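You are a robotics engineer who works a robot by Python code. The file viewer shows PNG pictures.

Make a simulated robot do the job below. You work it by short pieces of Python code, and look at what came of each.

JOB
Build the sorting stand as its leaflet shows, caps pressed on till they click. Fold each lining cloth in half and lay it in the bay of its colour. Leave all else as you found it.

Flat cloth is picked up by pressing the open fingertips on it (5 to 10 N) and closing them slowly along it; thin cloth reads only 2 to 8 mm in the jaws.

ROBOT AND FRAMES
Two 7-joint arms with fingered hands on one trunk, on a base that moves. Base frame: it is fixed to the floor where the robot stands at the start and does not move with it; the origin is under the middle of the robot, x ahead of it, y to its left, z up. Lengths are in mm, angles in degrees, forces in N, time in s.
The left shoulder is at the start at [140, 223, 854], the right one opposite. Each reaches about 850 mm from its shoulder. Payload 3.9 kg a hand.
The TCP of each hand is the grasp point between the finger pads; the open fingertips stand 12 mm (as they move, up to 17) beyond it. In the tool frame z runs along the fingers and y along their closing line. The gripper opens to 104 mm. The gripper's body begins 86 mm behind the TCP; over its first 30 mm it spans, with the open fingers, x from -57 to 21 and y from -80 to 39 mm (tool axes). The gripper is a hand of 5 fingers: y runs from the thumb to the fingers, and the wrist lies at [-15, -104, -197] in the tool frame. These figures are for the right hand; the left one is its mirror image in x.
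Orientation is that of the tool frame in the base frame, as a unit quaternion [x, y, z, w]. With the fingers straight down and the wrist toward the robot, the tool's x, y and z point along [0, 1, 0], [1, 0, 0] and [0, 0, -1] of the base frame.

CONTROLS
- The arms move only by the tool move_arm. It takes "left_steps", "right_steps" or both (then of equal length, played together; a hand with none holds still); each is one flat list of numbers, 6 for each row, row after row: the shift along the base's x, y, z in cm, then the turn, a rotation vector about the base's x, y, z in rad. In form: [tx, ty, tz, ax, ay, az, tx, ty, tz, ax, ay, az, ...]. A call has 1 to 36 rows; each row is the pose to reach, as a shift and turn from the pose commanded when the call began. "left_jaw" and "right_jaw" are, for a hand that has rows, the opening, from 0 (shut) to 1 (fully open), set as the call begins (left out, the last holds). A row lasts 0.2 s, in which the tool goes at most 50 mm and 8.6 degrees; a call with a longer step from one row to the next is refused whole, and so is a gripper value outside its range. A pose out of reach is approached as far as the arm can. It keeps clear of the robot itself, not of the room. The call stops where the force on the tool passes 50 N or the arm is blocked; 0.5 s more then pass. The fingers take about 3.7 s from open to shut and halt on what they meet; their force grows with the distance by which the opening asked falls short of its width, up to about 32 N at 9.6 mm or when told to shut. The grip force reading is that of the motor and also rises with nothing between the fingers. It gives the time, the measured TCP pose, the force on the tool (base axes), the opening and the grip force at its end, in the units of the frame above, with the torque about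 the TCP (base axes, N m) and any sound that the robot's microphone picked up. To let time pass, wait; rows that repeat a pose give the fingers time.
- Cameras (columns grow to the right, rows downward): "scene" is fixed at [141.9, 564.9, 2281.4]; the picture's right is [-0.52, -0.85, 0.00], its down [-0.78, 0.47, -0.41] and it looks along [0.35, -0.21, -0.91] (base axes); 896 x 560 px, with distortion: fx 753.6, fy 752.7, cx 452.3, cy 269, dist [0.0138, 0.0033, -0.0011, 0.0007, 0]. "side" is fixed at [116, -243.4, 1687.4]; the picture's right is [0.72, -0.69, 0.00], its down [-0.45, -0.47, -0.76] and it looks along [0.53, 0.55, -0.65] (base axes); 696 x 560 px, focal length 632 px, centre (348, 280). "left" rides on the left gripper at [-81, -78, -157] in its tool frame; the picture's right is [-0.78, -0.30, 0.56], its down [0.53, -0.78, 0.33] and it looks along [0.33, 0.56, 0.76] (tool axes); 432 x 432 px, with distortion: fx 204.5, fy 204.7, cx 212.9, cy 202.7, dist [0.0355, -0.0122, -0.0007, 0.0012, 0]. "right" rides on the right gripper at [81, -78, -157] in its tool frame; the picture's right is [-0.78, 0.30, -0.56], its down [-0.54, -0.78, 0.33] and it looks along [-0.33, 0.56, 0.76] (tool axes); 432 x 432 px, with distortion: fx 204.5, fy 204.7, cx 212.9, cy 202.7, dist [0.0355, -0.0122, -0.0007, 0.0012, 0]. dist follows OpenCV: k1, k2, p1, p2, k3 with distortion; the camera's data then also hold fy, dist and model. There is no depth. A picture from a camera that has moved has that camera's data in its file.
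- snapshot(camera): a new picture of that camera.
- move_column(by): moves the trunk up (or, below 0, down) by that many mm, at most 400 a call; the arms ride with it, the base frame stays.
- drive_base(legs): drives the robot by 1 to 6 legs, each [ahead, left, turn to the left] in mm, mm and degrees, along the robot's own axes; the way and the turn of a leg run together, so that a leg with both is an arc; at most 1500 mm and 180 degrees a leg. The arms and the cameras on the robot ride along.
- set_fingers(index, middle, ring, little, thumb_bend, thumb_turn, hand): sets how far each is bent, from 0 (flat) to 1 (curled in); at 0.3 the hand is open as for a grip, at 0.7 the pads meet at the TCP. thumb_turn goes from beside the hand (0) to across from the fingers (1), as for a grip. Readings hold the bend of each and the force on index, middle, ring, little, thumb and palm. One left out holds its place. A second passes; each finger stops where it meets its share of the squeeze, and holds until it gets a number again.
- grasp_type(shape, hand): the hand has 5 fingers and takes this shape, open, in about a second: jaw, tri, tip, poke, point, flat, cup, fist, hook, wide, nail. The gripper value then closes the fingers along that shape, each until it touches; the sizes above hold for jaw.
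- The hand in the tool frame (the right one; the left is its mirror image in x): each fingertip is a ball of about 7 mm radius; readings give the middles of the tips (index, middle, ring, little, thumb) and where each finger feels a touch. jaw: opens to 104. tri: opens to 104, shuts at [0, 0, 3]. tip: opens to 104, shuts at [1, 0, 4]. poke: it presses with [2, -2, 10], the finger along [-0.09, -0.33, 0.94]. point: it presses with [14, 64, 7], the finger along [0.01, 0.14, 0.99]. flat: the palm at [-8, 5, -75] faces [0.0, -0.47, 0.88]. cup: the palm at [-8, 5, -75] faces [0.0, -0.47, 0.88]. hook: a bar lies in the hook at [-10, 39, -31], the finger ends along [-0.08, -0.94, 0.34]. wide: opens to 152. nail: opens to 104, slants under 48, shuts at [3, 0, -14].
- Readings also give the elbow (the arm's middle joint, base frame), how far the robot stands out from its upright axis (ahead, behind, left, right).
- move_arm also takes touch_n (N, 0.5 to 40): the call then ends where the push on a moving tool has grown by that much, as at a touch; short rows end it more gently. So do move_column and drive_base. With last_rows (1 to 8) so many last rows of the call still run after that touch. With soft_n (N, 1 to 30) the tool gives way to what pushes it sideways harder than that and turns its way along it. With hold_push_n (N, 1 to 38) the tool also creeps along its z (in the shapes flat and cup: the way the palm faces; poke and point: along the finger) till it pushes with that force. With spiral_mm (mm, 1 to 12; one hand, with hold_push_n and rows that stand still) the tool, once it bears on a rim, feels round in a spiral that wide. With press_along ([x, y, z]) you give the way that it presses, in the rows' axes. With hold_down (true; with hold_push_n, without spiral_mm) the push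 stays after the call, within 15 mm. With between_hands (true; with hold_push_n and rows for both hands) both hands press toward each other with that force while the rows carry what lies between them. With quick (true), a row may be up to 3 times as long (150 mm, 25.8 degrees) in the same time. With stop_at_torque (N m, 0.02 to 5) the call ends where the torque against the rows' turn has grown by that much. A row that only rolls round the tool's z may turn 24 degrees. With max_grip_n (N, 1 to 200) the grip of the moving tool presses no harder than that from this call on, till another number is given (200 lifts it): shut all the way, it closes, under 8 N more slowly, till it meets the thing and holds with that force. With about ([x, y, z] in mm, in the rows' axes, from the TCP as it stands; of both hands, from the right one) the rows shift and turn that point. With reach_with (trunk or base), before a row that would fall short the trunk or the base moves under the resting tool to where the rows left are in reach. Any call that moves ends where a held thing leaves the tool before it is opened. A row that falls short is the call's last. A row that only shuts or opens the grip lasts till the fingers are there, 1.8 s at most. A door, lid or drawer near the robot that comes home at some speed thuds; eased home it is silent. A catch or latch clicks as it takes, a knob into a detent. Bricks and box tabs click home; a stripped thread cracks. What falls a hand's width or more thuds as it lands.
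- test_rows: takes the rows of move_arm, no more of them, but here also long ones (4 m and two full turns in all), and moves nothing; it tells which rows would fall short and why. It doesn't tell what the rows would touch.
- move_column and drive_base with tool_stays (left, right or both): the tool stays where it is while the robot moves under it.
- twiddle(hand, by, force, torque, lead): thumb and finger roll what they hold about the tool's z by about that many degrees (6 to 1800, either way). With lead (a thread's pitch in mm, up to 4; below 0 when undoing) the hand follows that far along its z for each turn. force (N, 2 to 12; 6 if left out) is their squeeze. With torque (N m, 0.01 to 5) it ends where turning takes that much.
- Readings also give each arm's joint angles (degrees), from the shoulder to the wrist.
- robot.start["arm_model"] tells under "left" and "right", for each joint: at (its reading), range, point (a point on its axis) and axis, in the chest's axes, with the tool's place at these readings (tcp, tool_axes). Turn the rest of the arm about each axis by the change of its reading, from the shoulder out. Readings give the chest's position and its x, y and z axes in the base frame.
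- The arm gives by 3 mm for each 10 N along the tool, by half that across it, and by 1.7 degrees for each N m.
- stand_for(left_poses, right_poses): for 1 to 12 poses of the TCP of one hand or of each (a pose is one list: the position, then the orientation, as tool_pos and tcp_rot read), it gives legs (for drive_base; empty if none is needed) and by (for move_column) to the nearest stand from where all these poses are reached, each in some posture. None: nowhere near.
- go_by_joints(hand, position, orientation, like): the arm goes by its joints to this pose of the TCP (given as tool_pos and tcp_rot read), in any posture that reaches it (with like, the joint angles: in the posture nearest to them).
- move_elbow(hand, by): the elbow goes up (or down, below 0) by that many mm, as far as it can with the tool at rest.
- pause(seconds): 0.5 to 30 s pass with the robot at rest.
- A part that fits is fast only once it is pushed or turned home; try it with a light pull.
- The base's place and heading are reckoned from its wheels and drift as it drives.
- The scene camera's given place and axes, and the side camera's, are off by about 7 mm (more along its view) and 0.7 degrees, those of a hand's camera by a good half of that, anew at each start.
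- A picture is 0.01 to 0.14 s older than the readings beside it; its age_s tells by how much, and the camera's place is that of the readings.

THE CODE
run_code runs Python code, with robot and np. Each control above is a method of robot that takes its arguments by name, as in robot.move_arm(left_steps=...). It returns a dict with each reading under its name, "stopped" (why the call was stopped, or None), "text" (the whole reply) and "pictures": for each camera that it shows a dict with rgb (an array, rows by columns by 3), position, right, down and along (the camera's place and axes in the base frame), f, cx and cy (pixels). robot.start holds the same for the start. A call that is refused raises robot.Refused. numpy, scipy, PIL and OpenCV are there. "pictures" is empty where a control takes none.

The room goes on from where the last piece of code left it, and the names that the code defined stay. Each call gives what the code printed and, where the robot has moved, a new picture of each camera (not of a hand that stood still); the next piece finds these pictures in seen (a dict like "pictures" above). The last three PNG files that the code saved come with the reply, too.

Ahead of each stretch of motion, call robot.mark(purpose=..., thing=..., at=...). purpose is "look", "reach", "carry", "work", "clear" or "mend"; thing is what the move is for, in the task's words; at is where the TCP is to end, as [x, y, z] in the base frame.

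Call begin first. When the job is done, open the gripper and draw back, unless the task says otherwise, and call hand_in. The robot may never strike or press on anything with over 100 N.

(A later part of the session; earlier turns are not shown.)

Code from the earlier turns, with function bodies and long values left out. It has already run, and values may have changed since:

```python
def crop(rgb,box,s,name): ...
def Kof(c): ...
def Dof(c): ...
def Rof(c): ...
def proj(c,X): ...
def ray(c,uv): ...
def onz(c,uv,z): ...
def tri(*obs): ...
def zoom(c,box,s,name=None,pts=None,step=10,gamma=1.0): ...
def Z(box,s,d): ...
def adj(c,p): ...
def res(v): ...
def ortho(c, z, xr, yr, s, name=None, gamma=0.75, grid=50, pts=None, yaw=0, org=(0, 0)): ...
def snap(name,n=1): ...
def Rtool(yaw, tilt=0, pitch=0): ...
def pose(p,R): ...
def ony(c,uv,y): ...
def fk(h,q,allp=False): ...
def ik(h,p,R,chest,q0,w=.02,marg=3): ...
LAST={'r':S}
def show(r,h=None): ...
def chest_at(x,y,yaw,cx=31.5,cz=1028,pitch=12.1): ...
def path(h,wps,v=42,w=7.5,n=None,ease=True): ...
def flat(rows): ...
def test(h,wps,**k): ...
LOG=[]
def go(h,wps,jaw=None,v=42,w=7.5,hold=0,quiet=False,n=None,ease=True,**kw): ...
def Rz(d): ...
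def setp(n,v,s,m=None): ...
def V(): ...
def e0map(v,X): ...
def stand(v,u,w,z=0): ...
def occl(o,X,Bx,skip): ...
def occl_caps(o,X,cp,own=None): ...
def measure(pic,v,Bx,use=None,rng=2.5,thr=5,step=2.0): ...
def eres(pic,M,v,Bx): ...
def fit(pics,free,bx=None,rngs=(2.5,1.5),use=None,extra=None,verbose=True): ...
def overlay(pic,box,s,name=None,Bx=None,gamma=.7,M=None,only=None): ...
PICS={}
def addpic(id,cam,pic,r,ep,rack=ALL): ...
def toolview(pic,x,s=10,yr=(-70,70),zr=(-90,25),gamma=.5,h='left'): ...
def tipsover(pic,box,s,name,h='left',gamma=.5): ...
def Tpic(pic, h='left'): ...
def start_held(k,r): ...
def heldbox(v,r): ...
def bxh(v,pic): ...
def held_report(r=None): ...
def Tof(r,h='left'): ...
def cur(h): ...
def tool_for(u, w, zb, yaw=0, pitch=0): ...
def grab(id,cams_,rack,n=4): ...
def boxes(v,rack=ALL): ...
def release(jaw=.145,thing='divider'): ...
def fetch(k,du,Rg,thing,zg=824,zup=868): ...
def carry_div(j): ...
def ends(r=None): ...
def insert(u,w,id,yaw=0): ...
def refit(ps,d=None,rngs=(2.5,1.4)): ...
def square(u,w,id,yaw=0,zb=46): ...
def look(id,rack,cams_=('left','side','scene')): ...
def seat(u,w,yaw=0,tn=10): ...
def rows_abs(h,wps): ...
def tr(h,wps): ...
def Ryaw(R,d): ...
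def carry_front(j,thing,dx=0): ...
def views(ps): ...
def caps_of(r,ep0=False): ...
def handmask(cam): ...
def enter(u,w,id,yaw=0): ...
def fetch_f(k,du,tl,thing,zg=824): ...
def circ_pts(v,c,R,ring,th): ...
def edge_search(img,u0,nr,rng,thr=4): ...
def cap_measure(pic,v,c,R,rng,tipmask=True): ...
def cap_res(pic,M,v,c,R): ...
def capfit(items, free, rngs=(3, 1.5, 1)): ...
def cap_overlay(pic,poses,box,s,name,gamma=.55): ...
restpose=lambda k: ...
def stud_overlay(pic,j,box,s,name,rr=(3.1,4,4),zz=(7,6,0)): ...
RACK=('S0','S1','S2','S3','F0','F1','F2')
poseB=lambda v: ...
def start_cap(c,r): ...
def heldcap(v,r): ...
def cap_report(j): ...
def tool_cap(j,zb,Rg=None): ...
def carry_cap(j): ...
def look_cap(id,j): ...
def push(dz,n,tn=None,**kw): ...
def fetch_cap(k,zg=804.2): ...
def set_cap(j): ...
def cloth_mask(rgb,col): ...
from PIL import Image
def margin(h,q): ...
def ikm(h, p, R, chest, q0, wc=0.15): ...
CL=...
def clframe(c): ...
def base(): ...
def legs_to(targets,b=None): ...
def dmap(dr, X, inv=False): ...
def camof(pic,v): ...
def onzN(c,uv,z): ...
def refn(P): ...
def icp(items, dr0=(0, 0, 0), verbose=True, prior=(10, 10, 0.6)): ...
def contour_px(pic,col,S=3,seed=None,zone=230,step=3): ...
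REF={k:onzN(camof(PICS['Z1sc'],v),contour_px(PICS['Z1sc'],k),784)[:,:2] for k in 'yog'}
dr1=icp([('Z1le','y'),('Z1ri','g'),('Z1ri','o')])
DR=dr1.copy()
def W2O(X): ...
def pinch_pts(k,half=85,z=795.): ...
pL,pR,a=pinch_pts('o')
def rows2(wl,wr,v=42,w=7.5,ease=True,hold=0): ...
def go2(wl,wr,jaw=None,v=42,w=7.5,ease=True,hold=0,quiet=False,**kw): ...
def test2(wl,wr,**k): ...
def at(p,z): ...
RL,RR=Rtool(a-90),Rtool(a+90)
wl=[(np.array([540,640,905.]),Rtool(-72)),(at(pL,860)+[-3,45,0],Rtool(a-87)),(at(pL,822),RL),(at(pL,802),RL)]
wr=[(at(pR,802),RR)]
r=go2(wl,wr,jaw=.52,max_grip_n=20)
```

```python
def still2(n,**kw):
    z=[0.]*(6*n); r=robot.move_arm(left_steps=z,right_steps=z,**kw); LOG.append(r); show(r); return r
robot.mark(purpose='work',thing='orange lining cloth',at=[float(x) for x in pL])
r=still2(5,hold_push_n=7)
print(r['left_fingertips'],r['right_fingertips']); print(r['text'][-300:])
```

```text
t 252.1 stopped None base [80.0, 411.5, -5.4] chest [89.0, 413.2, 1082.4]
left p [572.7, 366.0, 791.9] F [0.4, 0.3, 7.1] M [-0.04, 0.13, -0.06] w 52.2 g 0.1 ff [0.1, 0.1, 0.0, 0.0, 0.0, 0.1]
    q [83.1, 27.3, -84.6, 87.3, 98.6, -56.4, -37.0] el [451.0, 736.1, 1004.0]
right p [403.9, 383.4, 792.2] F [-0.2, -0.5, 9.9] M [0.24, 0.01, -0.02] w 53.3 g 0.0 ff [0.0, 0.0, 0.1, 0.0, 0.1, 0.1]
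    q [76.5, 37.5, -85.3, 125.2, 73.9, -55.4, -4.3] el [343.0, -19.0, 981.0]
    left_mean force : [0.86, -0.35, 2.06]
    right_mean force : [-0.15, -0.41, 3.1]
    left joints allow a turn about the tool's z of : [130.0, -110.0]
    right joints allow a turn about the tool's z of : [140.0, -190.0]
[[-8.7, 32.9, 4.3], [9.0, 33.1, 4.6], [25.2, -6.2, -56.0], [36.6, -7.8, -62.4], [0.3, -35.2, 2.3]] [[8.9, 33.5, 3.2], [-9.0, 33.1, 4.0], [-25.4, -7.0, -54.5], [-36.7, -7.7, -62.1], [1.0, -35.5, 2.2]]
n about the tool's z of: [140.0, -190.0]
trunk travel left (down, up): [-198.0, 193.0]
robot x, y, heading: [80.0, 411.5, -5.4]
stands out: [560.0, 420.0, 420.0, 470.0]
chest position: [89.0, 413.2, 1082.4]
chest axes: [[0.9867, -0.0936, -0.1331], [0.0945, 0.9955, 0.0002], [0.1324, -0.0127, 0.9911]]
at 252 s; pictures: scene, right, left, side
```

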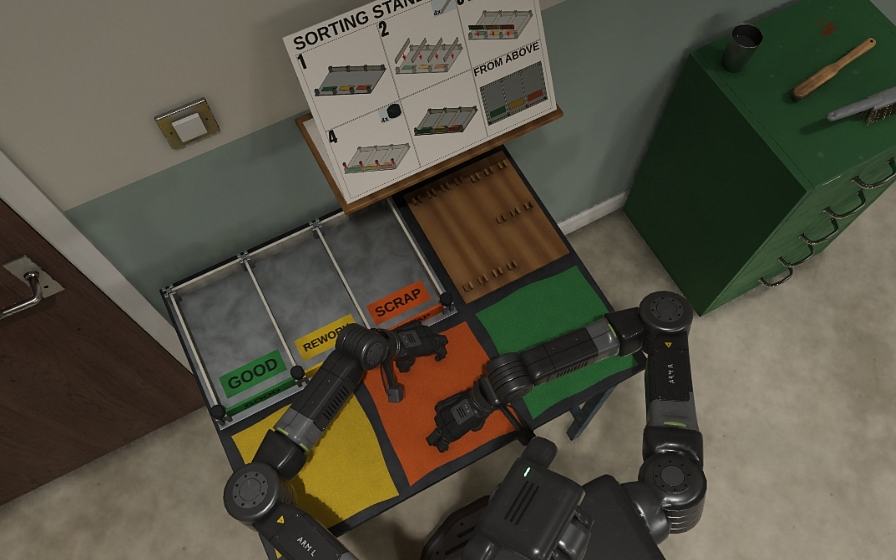

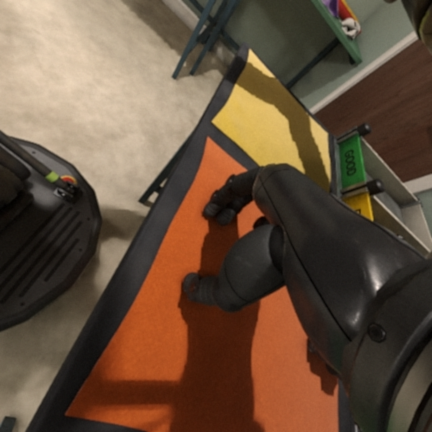

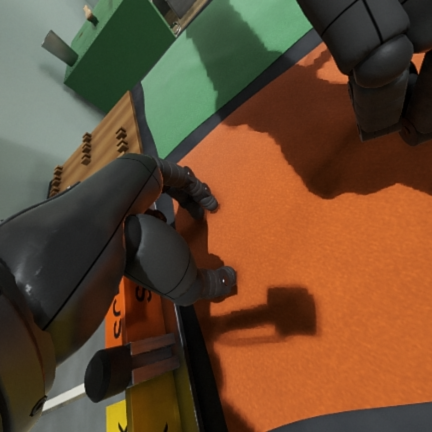

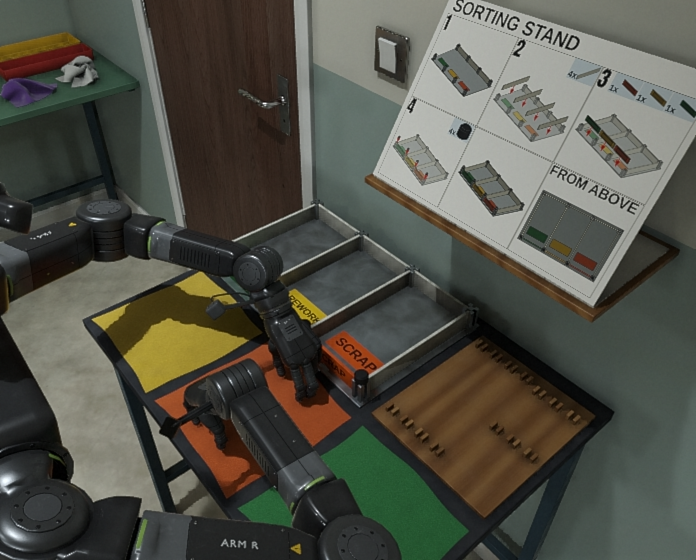

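```python
def pitchrow(h,deg):
    p,R=cur(h); return np.r_[0,0,0,R.apply([1,0,0])*np.radians(deg)]
n=11
r=robot.move_arm(left_steps=flat(np.tile(pitchrow('left',-1.1),(n,1))),right_steps=flat(np.tile(pitchrow('right',-1.1),(n,1))),left_jaw=0,right_jaw=0,hold_push_n=7); LOG.append(r); show(r)
print(r['left_fingertips'],r['right_fingertips'],r['left_touch'],r['right_touch'])
```

```text
t 254.8 stopped None base [80.0, 411.4, -5.4] chest [89.2, 413.1, 1082.2]
left p [572.2, 365.5, 792.8] F [-1.5, 1.8, 9.2] M [0.06, 0.08, -0.01] w 6.7 g 19.6 ff [0.0, 0.1, 0.0, 0.0, 0.1, 0.1]
    q [82.7, 27.7, -84.2, 87.8, 98.6, -56.0, -37.3] el [450.0, 738.0, 1002.0]
right p [404.3, 381.9, 791.1] F [1.0, -1.5, 5.2] M [-0.03, 0.0, 0.01] w 6.6 g 19.7 ff [0.1, 0.1, 0.1, 0.0, 0.0, 0.0]
    q [76.0, 38.2, -85.1, 125.2, 74.4, -54.6, -5.3] el [339.0, -22.0, 980.0]
    left_mean force : [0.25, 0.11, 7.09]
    right_mean force : [-0.08, -0.03, 6.72]
    left joints allow a turn about the tool's z of : [130.0, -190.0]
    right joints allow a turn about the tool's z of : [140.0, -190.0]
Traceback (most recent call last):
  File "code83", line 5, in <module>
    print(r['left_fingertips'],r['right_fingertips'],r['left_touch'],r['right_touch'])
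                                                     ~^^^^^^^^^^^^^^
KeyError: 'left_touch'
at 255 s; pictures: scene, right, left, side
```

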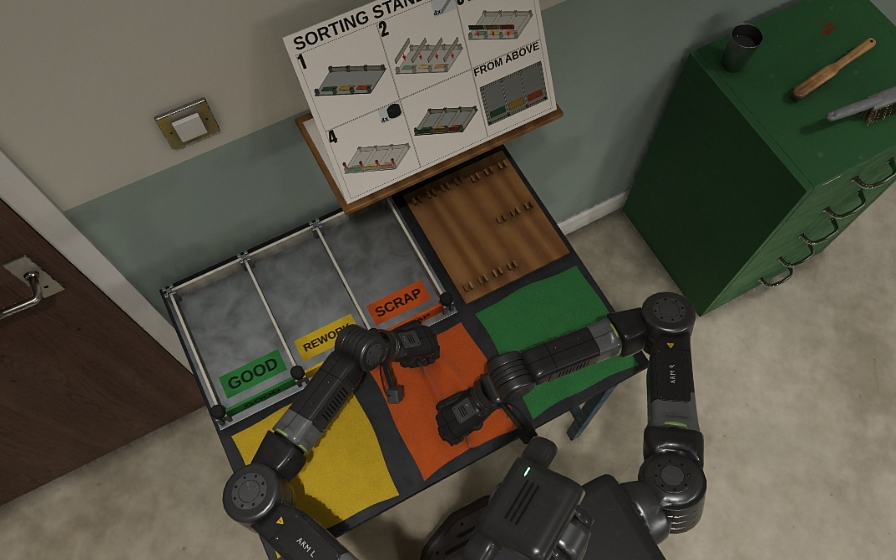

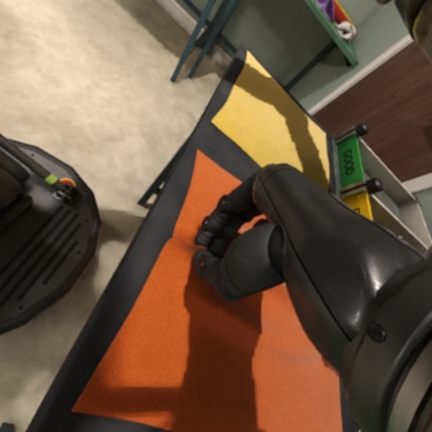

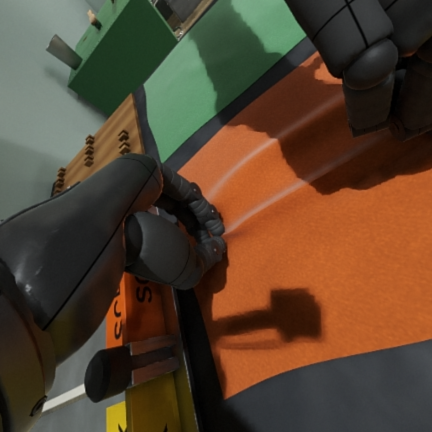

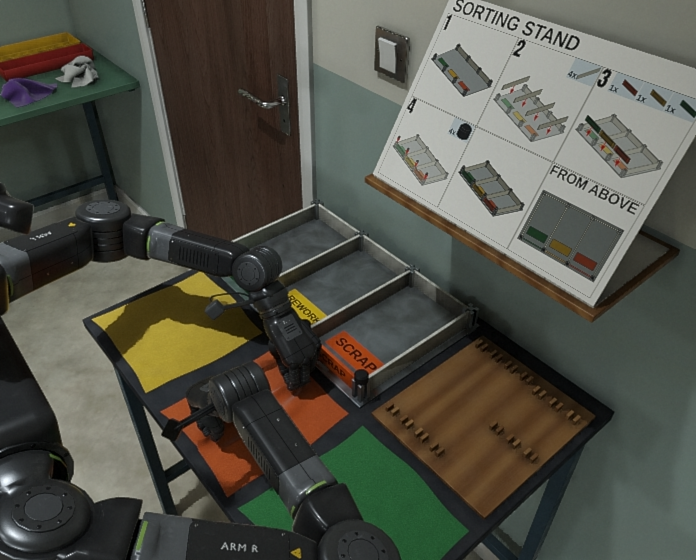

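```python
pics=grab('Z3',['left','right','scene','side'],RACK)
setp('dr1',DR,[10,10,.6])
for i in ('Z3le','Z3ri'): PICS[i]['dr']='dr1'
v=V()
a1=zoom(PICS['Z3le']['pic'],(150,60,432,400),2.4,None,step=20,gamma=.7); a2=zoom(PICS['Z3ri']['pic'],(50,120,350,432),2.6,None,step=20,gamma=.7)
im=Image.new('RGB',(a1.width+a2.width,max(a1.height,a2.height))); im.paste(a1,(0,0)); im.paste(a2,(a1.width,0)); im.save('/tmp/a.png')
ims=[ortho(camof(PICS[i],v),784,(330,660),(210,540),1.4,None,pts=REF['o'][::6]) for i in ('Z3le','Z3ri','Z3sc')]
im=Image.new('RGB',(sum(i.width for i in ims),ims[0].height)); x=0
for i in ims: im.paste(i,(x,0)); x+=i.width
im.save('/tmp/b.png')
print(LAST['r']['left_fingertips'],LAST['r']['right_fingertips'])
```

```text
[[-6.7, 3.8, 1.2], [9.1, -1.4, 2.3], [25.0, -7.1, -63.7], [35.8, -5.8, -68.2], [-1.5, -8.4, 1.0]] [[6.7, 0.0, 2.0], [-8.9, -4.4, 0.9], [-25.2, -7.1, -58.9], [-35.9, -8.0, -65.0], [1.6, -14.6, 1.9]]
at 256 s; pictures: a.png, b.png
```

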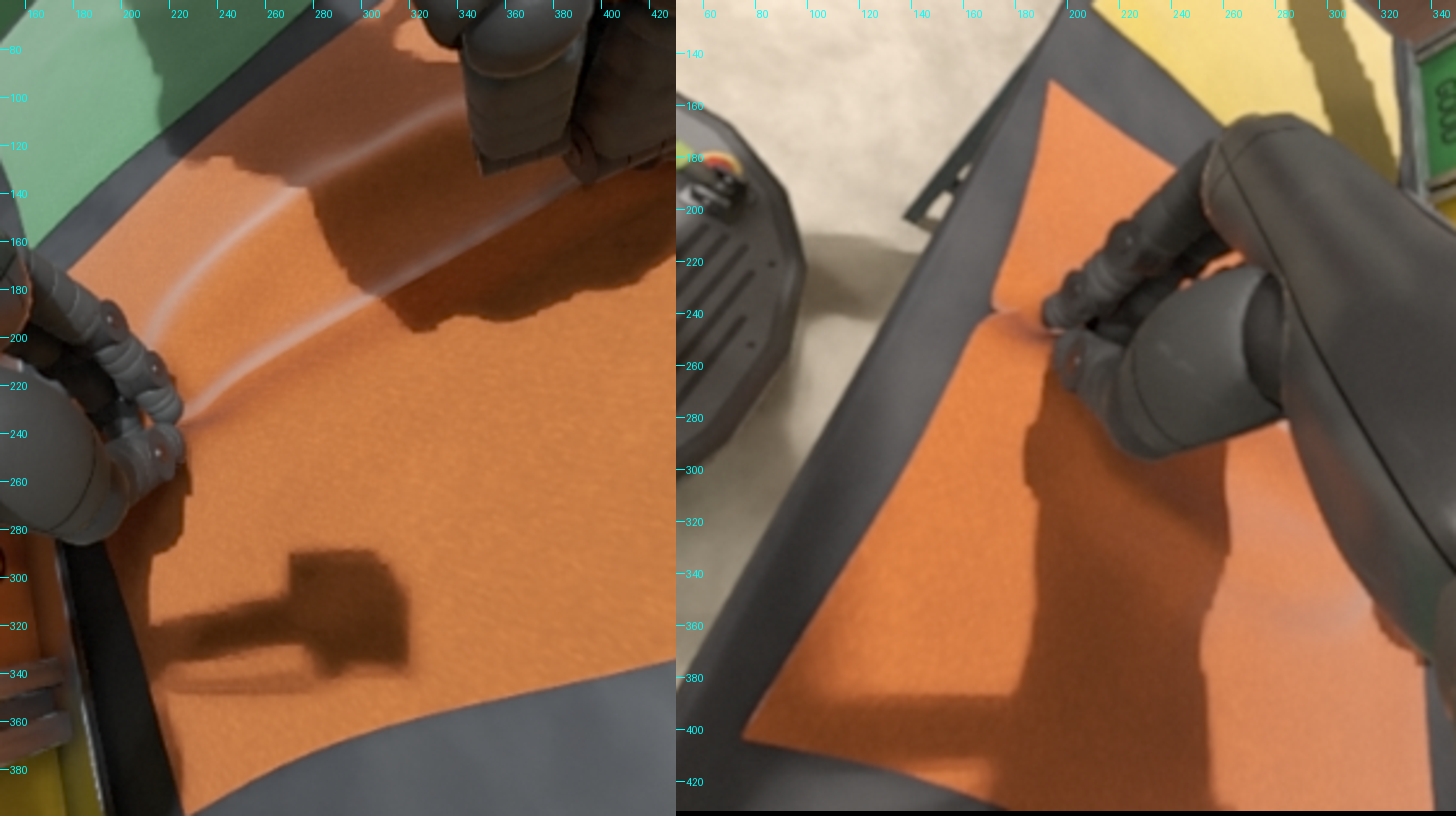

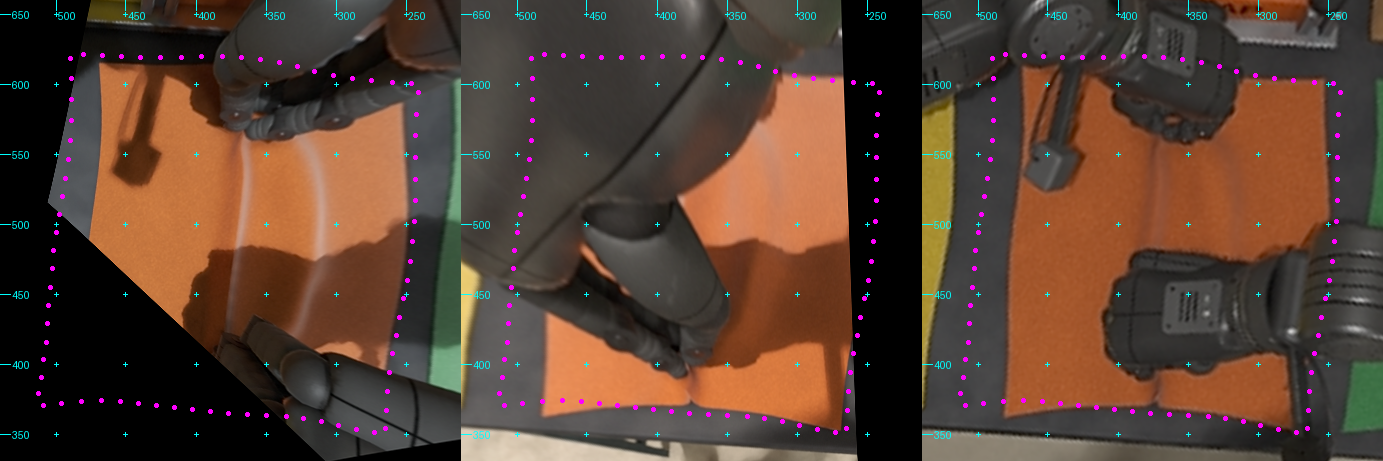

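```python
pl,Rl=cur('left'); pr,Rr=cur('right')
robot.mark(purpose='work',thing='orange lining cloth',at=[float(pl[0]),float(pl[1]),945.])
zs=np.array([5,12,21,32,45,60,76,92,108,123,136,146,152,154.])
A=np.zeros((len(zs),6)); A[:,2]=zs/10
r=robot.move_arm(left_steps=flat(A),right_steps=flat(A)); LOG.append(r); show(r)
pics=grab('Z4',['left','right','scene','side'],RACK)
zoom(PICS['Z4si']['pic'],(100,230,420,520),3,'/tmp/a.png',step=20,gamma=.7);
```

```text
t 256.9 stopped stopped in row 5 (left hand): the held thing left the tool; the commanded pose is now the measured one base [80.0, 411.5, -5.4] chest [90.4, 413.2, 1082.1]
left p [572.2, 366.8, 830.1] F [0.4, -0.1, -0.4] M [-0.01, 0.07, -0.04] w 0.0 g 19.9 ff [0.0, 0.0, 0.0, 0.0, 0.0, 0.0]
    q [85.8, 28.3, -82.1, 89.6, 99.9, -59.4, -34.7] el [453.0, 741.0, 1019.0]
right p [403.6, 382.3, 831.7] F [0.2, 0.0, -0.2] M [0.03, 0.01, 0.01] w 0.0 g 19.7 ff [0.1, 0.0, 0.0, 0.0, 0.1, 0.0]
    q [80.2, 38.1, -81.6, 127.4, 79.4, -58.1, -3.1] el [346.0, -23.0, 999.0]
    left joints allow a turn about the tool's z of : [140.0, -190.0]
    right joints allow a turn about the tool's z of : [140.0, -190.0]
    stopped in row 5 (left hand) : the held thing left the tool; the commanded pose is now the measured one
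at 257 s; pictures: scene, right, left, side, a.png
```

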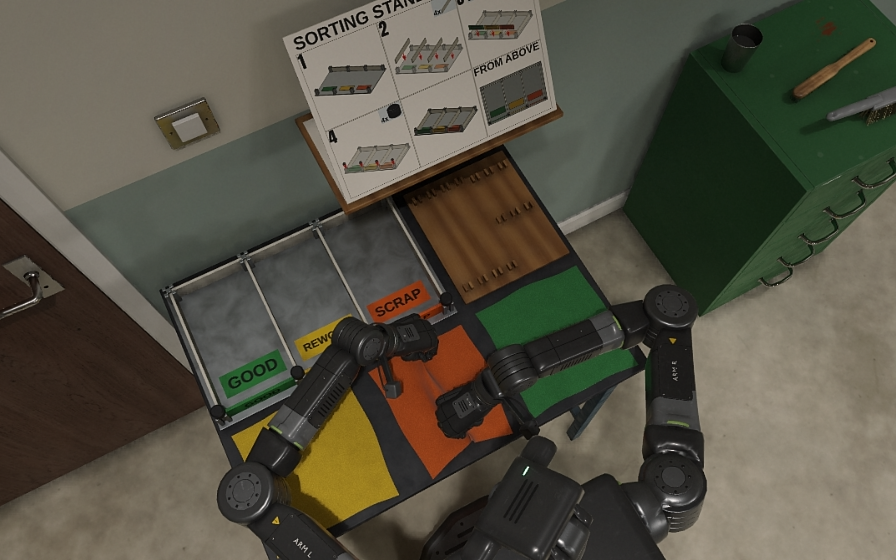

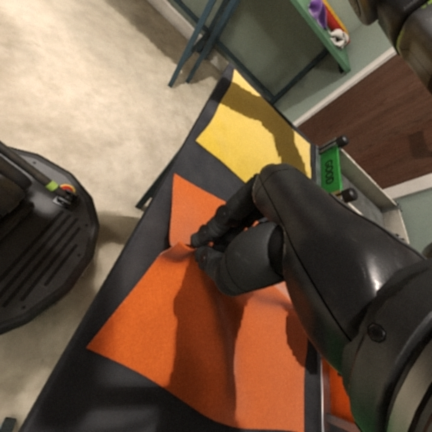

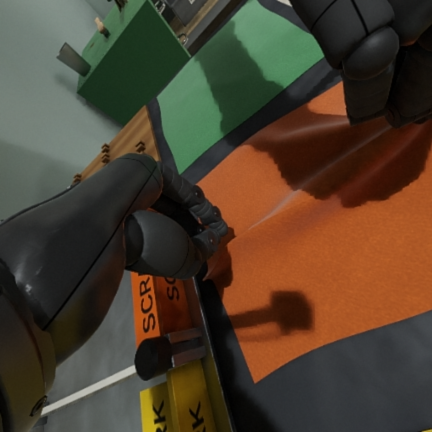

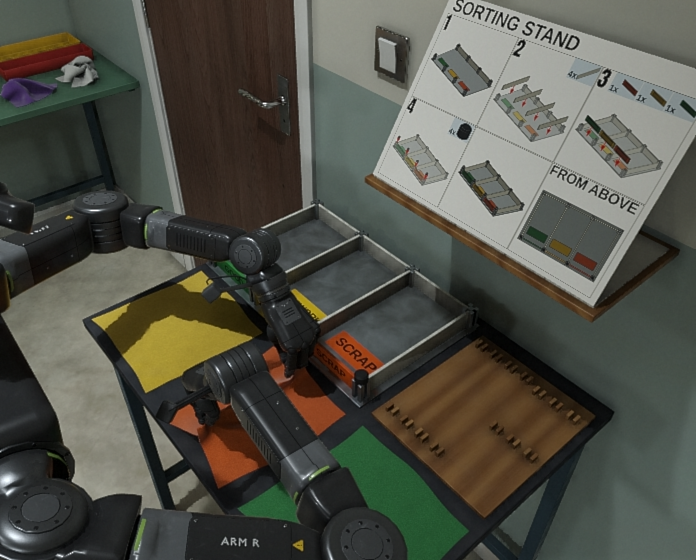

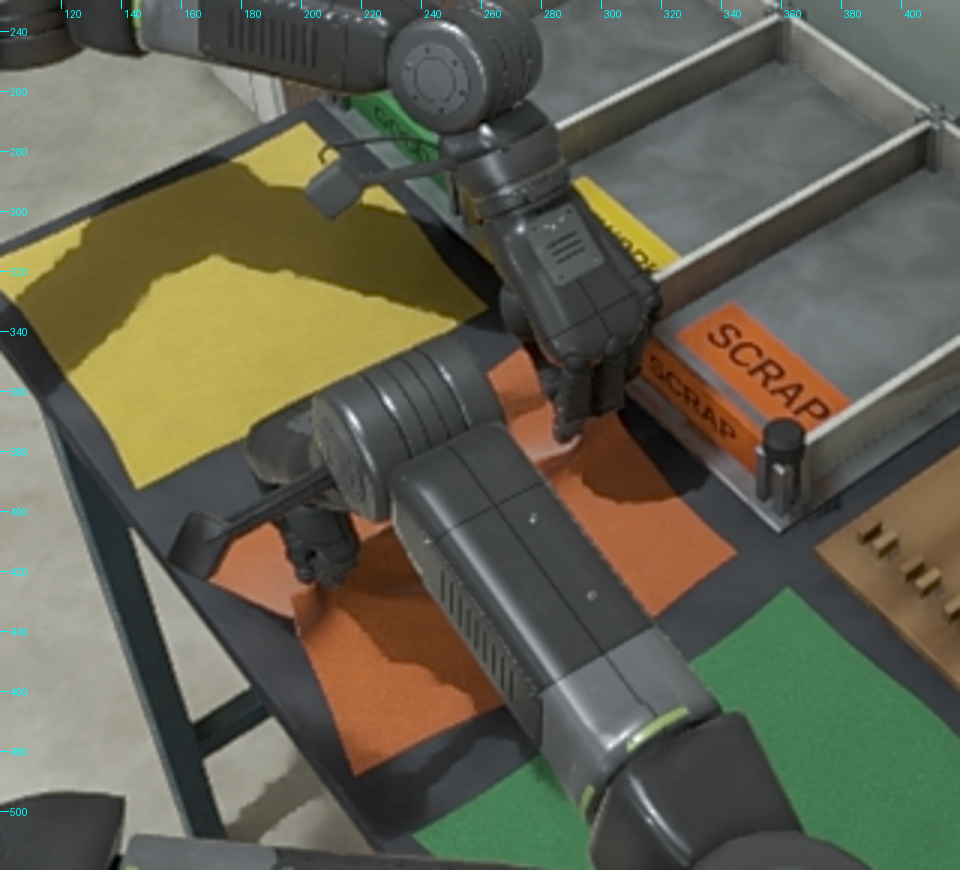

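```python
for i in ('Z4le','Z4ri'): PICS[i]['dr']='dr1'
v=V()
a1=zoom(PICS['Z4le']['pic'],(160,170,300,310),5,None,step=20,gamma=.6); a2=zoom(PICS['Z4ri']['pic'],(120,180,260,320),5,None,step=20,gamma=.6)
im=Image.new('RGB',(a1.width+a2.width,max(a1.height,a2.height))); im.paste(a1,(0,0)); im.paste(a2,(a1.width,0)); im.save('/tmp/a.png')
ims=[ortho(camof(PICS[i],v),784,(330,660),(210,540),1.4,None,pts=REF['o'][::6]) for i in ('Z4le','Z4ri','Z4sc')]
im=Image.new('RGB',(sum(i.width for i in ims),ims[0].height)); x=0
for i in ims: im.paste(i,(x,0)); x+=i.width
im.save('/tmp/b.png')
print(LAST['r']['text'])
```

```text
time: 256.9
left_tool_pos: [572.2, 366.8, 830.1]
left_tcp_rot: [0.999, -0.045, 0.001, 0.009]
left_contact_force: [0.4, -0.1, -0.4]
left_moment: [-0.01, 0.07, -0.04]
left_width: 0.0
left_grip_force: 19.9
left_shape: tri
left_bend: [0.71, 0.75, 1.0, 1.0, 0.7, 1.0]
left_finger forces: [0.0, 0.0, 0.0, 0.0, 0.0, 0.0]
left_fingertips: [[-8.9, 4.1, 3.1], [9.6, -8.6, -3.5], [24.6, -3.8, -66.1], [37.0, -4.7, -71.2], [-0.9, 0.0, -1.1]]
left_joint angles: [85.8, 28.3, -82.1, 89.6, 99.9, -59.4, -34.7]
left_elbow: [453.0, 741.0, 1019.0]
right_tool_pos: [403.6, 382.3, 831.7]
right_tcp_rot: [0.045, 0.999, 0.01, 0.0]
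right_contact_force: [0.2, 0.0, -0.2]
right_moment: [0.03, 0.01, 0.01]
right_width: 0.0
right_grip_force: 19.7
right_shape: tri
right_bend: [0.71, 0.75, 1.0, 1.0, 0.64, 1.0]
right_finger forces: [0.1, 0.0, 0.0, 0.0, 0.1, 0.0]
right_fingertips: [[10.2, -2.9, 2.7], [-10.2, -9.7, -1.0], [-25.0, -5.3, -65.3], [-37.2, -4.5, -69.4], [0.8, -11.3, 1.1]]
right_joint angles: [80.2, 38.1, -81.6, 127.4, 79.4, -58.1, -3.1]
right_elbow: [346.0, -23.0, 999.0]
left joints allow a turn about the tool's z of: [140.0, -190.0]
right joints allow a turn about the tool's z of: [140.0, -190.0]
trunk travel left (down, up): [-199.0, 192.0]
robot x, y, heading: [80.0, 411.5, -5.4]
stands out: [560.0, 420.0, 430.0, 480.0]
chest position: [90.4, 413.2, 1082.1]
chest axes: [[0.9865, -0.0937, -0.1346], [0.0945, 0.9955, 0.0001], [0.134, -0.0128, 0.9909]]
stopped in row 5 (left hand): the held thing left the tool; the commanded pose is now the measured one
at 257 s; pictures: a.png, b.png
```

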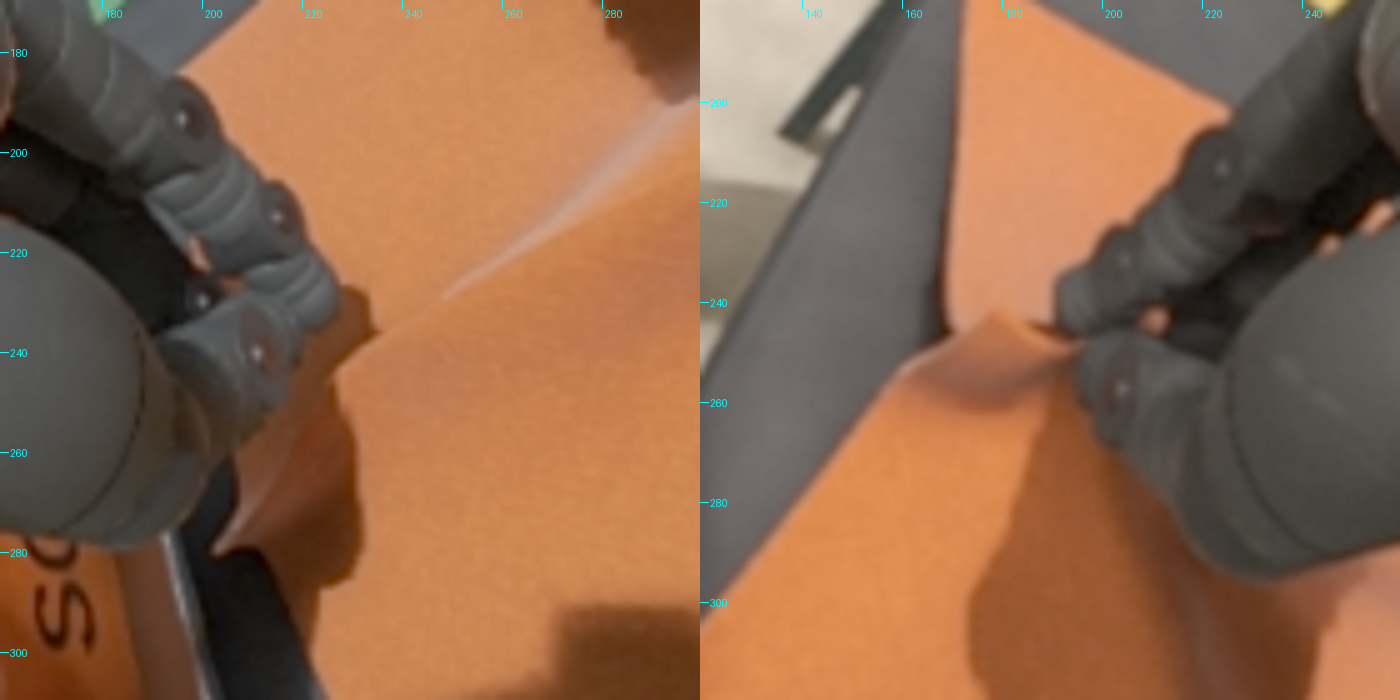

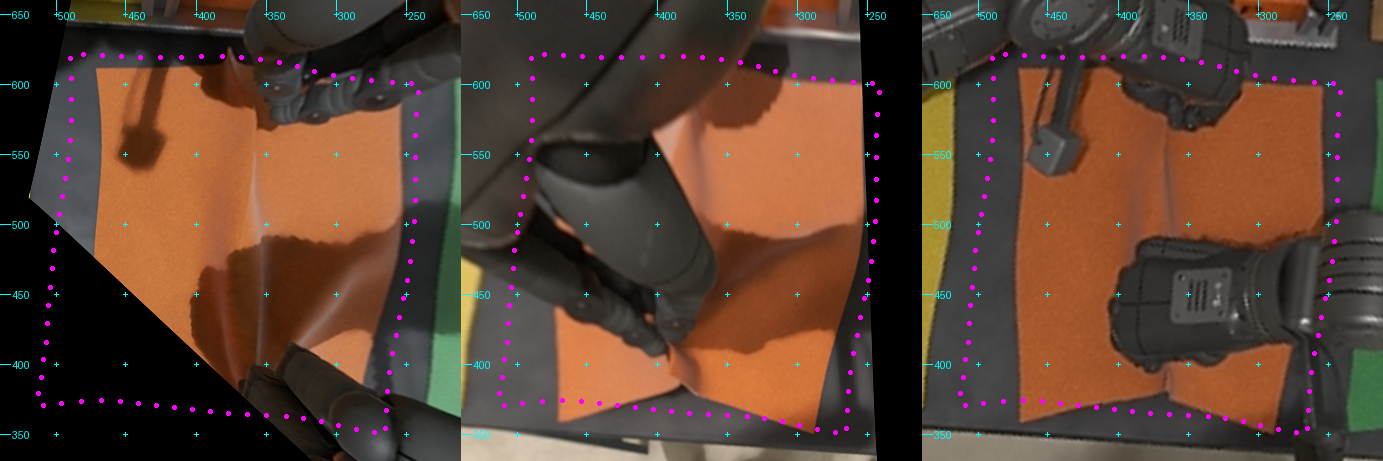

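```python
tgt=np.array([570.,364.5,799.])
robot.mark(purpose='mend',thing='orange lining cloth',at=[float(x) for x in tgt])
r=robot.grasp_type(shape='jaw',hand='left'); show(r,'left')
r=go('left',[(tgt,Rtool(a-90,0,-1))],jaw=.46,n=9,max_grip_n=15)
print(r['left_fingertips'])
pics=grab('Z5',['left'],RACK); zoom(PICS['Z5le']['pic'],(140,150,320,330),4,'/tmp/a.png',step=20,gamma=.6);
```

```text
t 257.9 stopped None base [80.0, 411.5, -5.4] chest [90.6, 413.1, 1082.1]
left p [572.2, 366.8, 830.2] F [0.6, -0.3, -0.5] M [0.0, 0.11, -0.06] w 97.8 g 0.1 ff [0.1, 0.0, 0.0, 0.1, 0.0, 0.0]
    q [85.8, 28.3, -82.1, 89.7, 99.9, -59.4, -34.7] el [453.0, 741.0, 1019.0]
t 260.2 stopped None base [80.0, 411.5, -5.4] chest [90.5, 413.0, 1082.1]
left p [570.0, 364.2, 798.8] F [0.4, -0.4, -0.4] M [0.04, 0.06, -0.04] w 47.0 g 0.0 ff [0.1, 0.1, 0.0, 0.0, 0.1, 0.0]
    q [82.6, 27.7, -83.0, 88.8, 97.6, -57.0, -35.9] el [450.0, 739.0, 1002.0]
    left joints allow a turn about the tool's z of : [140.0, -100.0]
[[-6.7, 30.8, 3.8], [11.0, 30.7, 3.6], [26.4, 32.6, 0.2], [42.1, 33.9, -11.4], [0.1, -31.0, 3.8]]
at 260 s; pictures: scene, left, side, a.png
```

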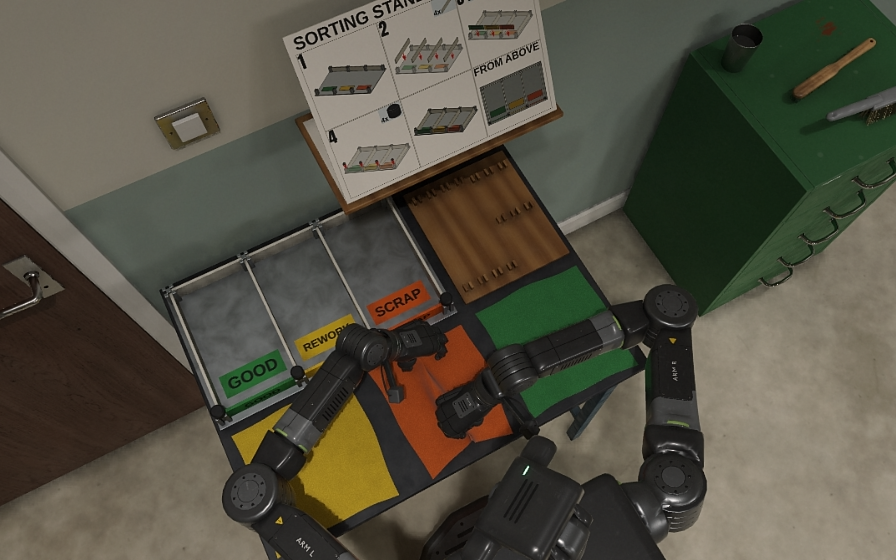

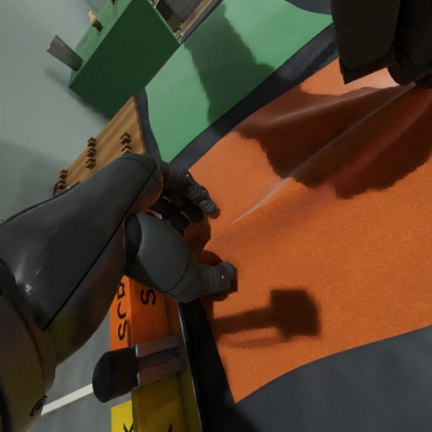

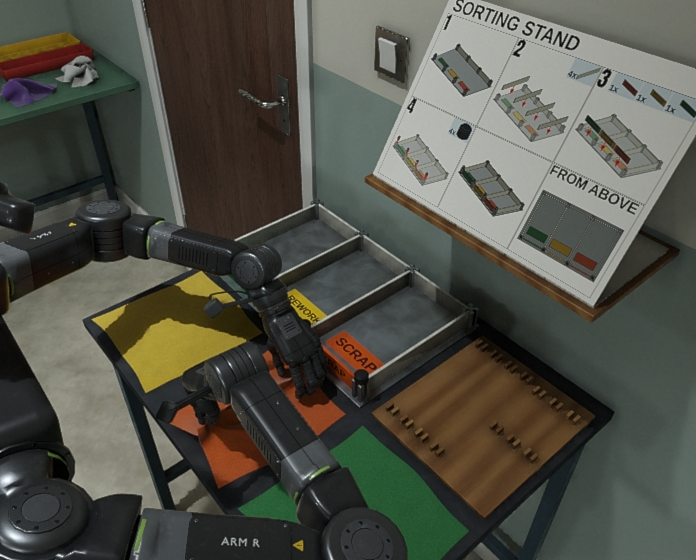

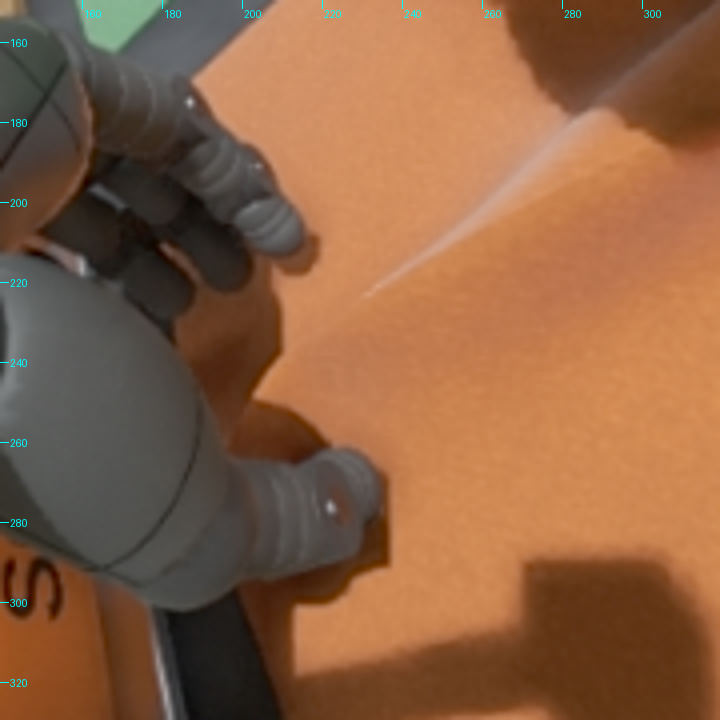

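```python
def still1(h,n,**kw):
    r=robot.move_arm(**{h+'_steps':[0.]*(6*n)},**kw); LOG.append(r); show(r,h); return r
r=still1('left',4,hold_push_n=7)
r=still1('left',11,hold_push_n=7,left_jaw=0)
print(r['left_fingertips'])
pics=grab('Z6',['left','scene'],RACK); PICS['Z6le']['dr']='dr1'; zoom(PICS['Z6le']['pic'],(140,150,320,330),4,'/tmp/a.png',step=20,gamma=.6)
v=V(); ims=[ortho(camof(PICS[i],v),784,(330,660),(210,540),1.6,None,pts=REF['o'][::6]) for i in ('Z6le','Z6sc')]
def hcat(ims,name):
    im=Image.new('RGB',(sum(i.width for i in ims),max(i.height for i in ims))); x=0
    for i in ims: im.paste(i,(x,0)); x+=i.width
    im.save(name)
hcat(ims,'/tmp/b.png')
```

```text
t 261.3 stopped None base [80.0, 411.5, -5.4] chest [89.5, 413.2, 1082.3]
left p [569.8, 364.0, 792.5] F [0.2, 0.1, 7.0] M [0.28, 0.03, -0.03] w 47.7 g 0.0 ff [0.0, 0.0, 0.0, 0.0, 0.1, 0.0]
    q [81.9, 27.5, -83.1, 88.4, 97.1, -56.6, -36.2] el [449.0, 737.0, 999.0]
    left_mean force : [0.34, -0.16, 2.06]
    right_mean force : [0.17, -0.07, -0.3]
    left joints allow a turn about the tool's z of : [140.0, -90.0]
t 265.7 stopped None base [80.0, 411.5, -5.4] chest [89.8, 413.1, 1082.1]
left p [569.7, 363.4, 793.3] F [-1.6, -1.0, 6.1] M [0.09, 0.07, -0.04] w 0.0 g 14.8 ff [0.0, 0.0, 0.0, 0.1, 0.0, 0.1]
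    q [81.8, 27.5, -82.9, 88.4, 97.3, -56.7, -36.3] el [449.0, 738.0, 998.0]
    left_mean force : [-0.78, -1.0, 7.47]
    right_mean force : [1.35, -0.11, -0.57]
    left joints allow a turn about the tool's z of : [140.0, -100.0]
[[-3.6, -0.5, 3.1], [11.0, -1.7, 4.2], [27.4, -0.5, 0.4], [42.4, 2.7, -11.7], [2.6, -13.4, 1.8]]
at 266 s; pictures: scene, left, side, a.png, b.png
```

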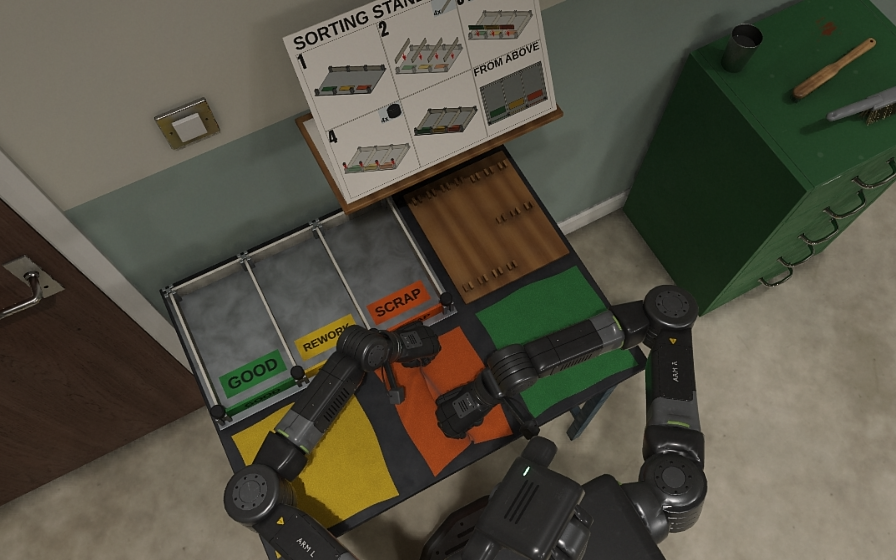

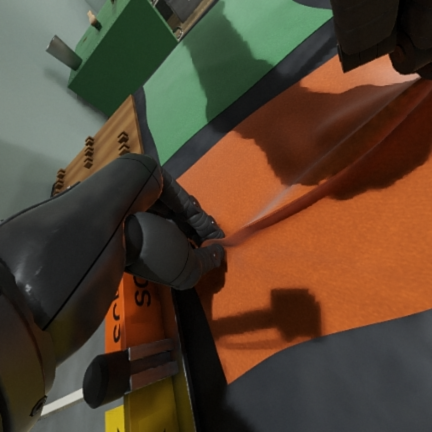

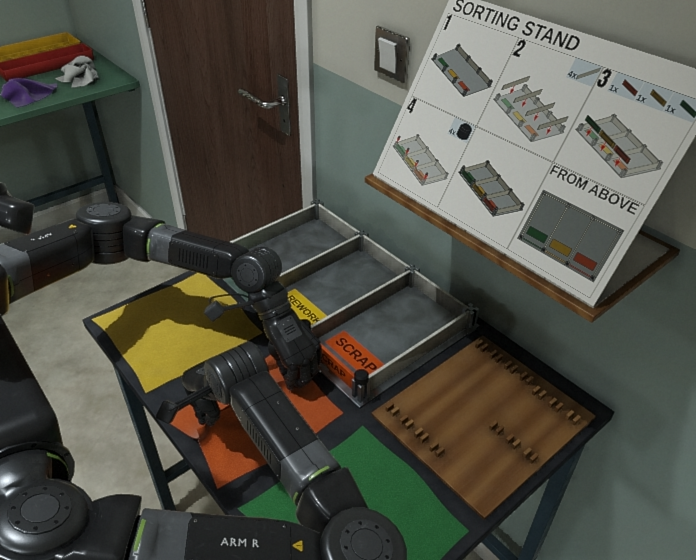

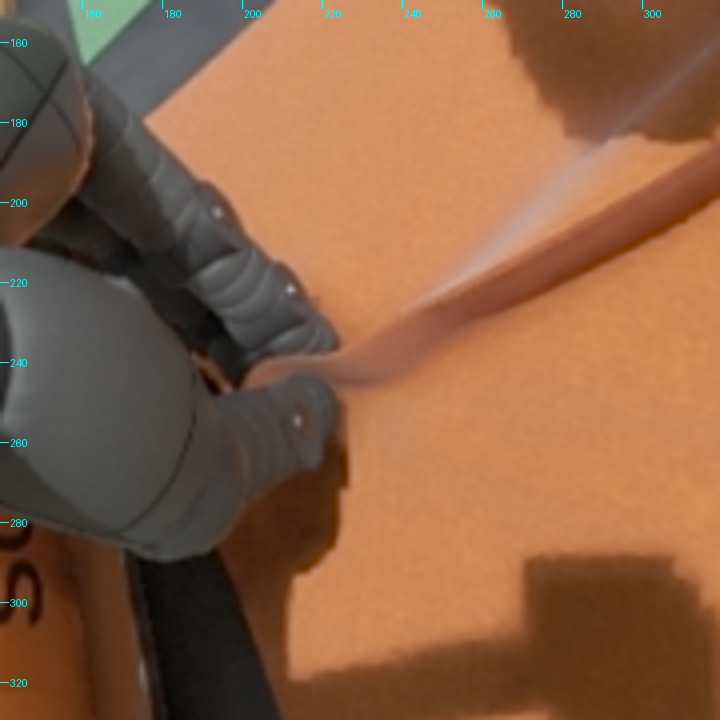

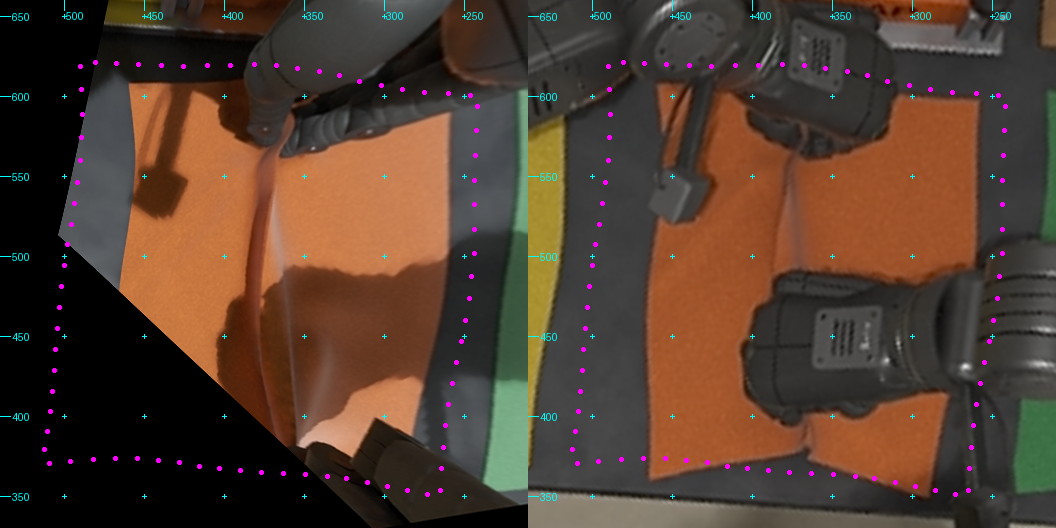

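```python
p,R=cur('left'); M0=np.array([.04,.06,-.04])
robot.mark(purpose='mend',thing='orange lining cloth',at=[569.5,356.,793.])
r=go('left',[(p+[0,0,5],R)],n=1,quiet=True)
r=go('left',[(np.array([569.2,356.,798.]),Rtool(a-90,0,.5))],jaw=.28,n=6)
r=still1('left',4,hold_push_n=7); print(r['left_fingertips'])
pics=grab('Z7',['left','scene'],RACK); PICS['Z7le']['dr']='dr1'
v=V(); hcat([zoom(PICS['Z7le']['pic'],(140,150,320,330),3,None,step=20,gamma=.6)]+[ortho(camof(PICS[i],v),784,(330,660),(210,540),1.6,None,pts=REF['o'][::6]) for i in ('Z7le','Z7sc')],'/tmp/b.png')
```

```text
t 268.0 stopped None base [80.0, 411.5, -5.4] chest [90.6, 412.9, 1082.1]
left p [569.8, 356.0, 797.7] F [0.4, -0.3, -0.1] M [0.04, 0.05, -0.04] w 28.5 g 0.1 ff [0.1, 0.0, 0.1, 0.0, 0.1, 0.0]
    q [83.2, 25.6, -83.4, 87.5, 96.5, -58.3, -34.7] el [454.0, 727.0, 1004.0]
    left joints allow a turn about the tool's z of : [130.0, -100.0]
t 269.4 stopped None base [80.0, 411.5, -5.4] chest [89.6, 413.0, 1082.2]
left p [569.5, 355.2, 792.1] F [-0.7, -0.1, 8.6] M [-0.06, 0.1, -0.03] w 28.6 g 0.0 ff [0.1, 0.0, 0.1, 0.0, 0.0, 0.0]
    q [82.4, 25.3, -83.3, 86.9, 96.3, -58.0, -35.2] el [454.0, 725.0, 1000.0]
    left_mean force : [0.27, -0.29, 3.87]
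    right_mean force : [0.17, -0.11, -0.24]
    left joints allow a turn about the tool's z of : [130.0, -90.0]
[[-6.5, 20.5, 4.3], [11.6, 21.0, 4.2], [27.6, 22.0, 0.3], [42.9, 24.2, -12.1], [-0.6, -23.2, 3.1]]
at 269 s; pictures: scene, left, side, b.png
```

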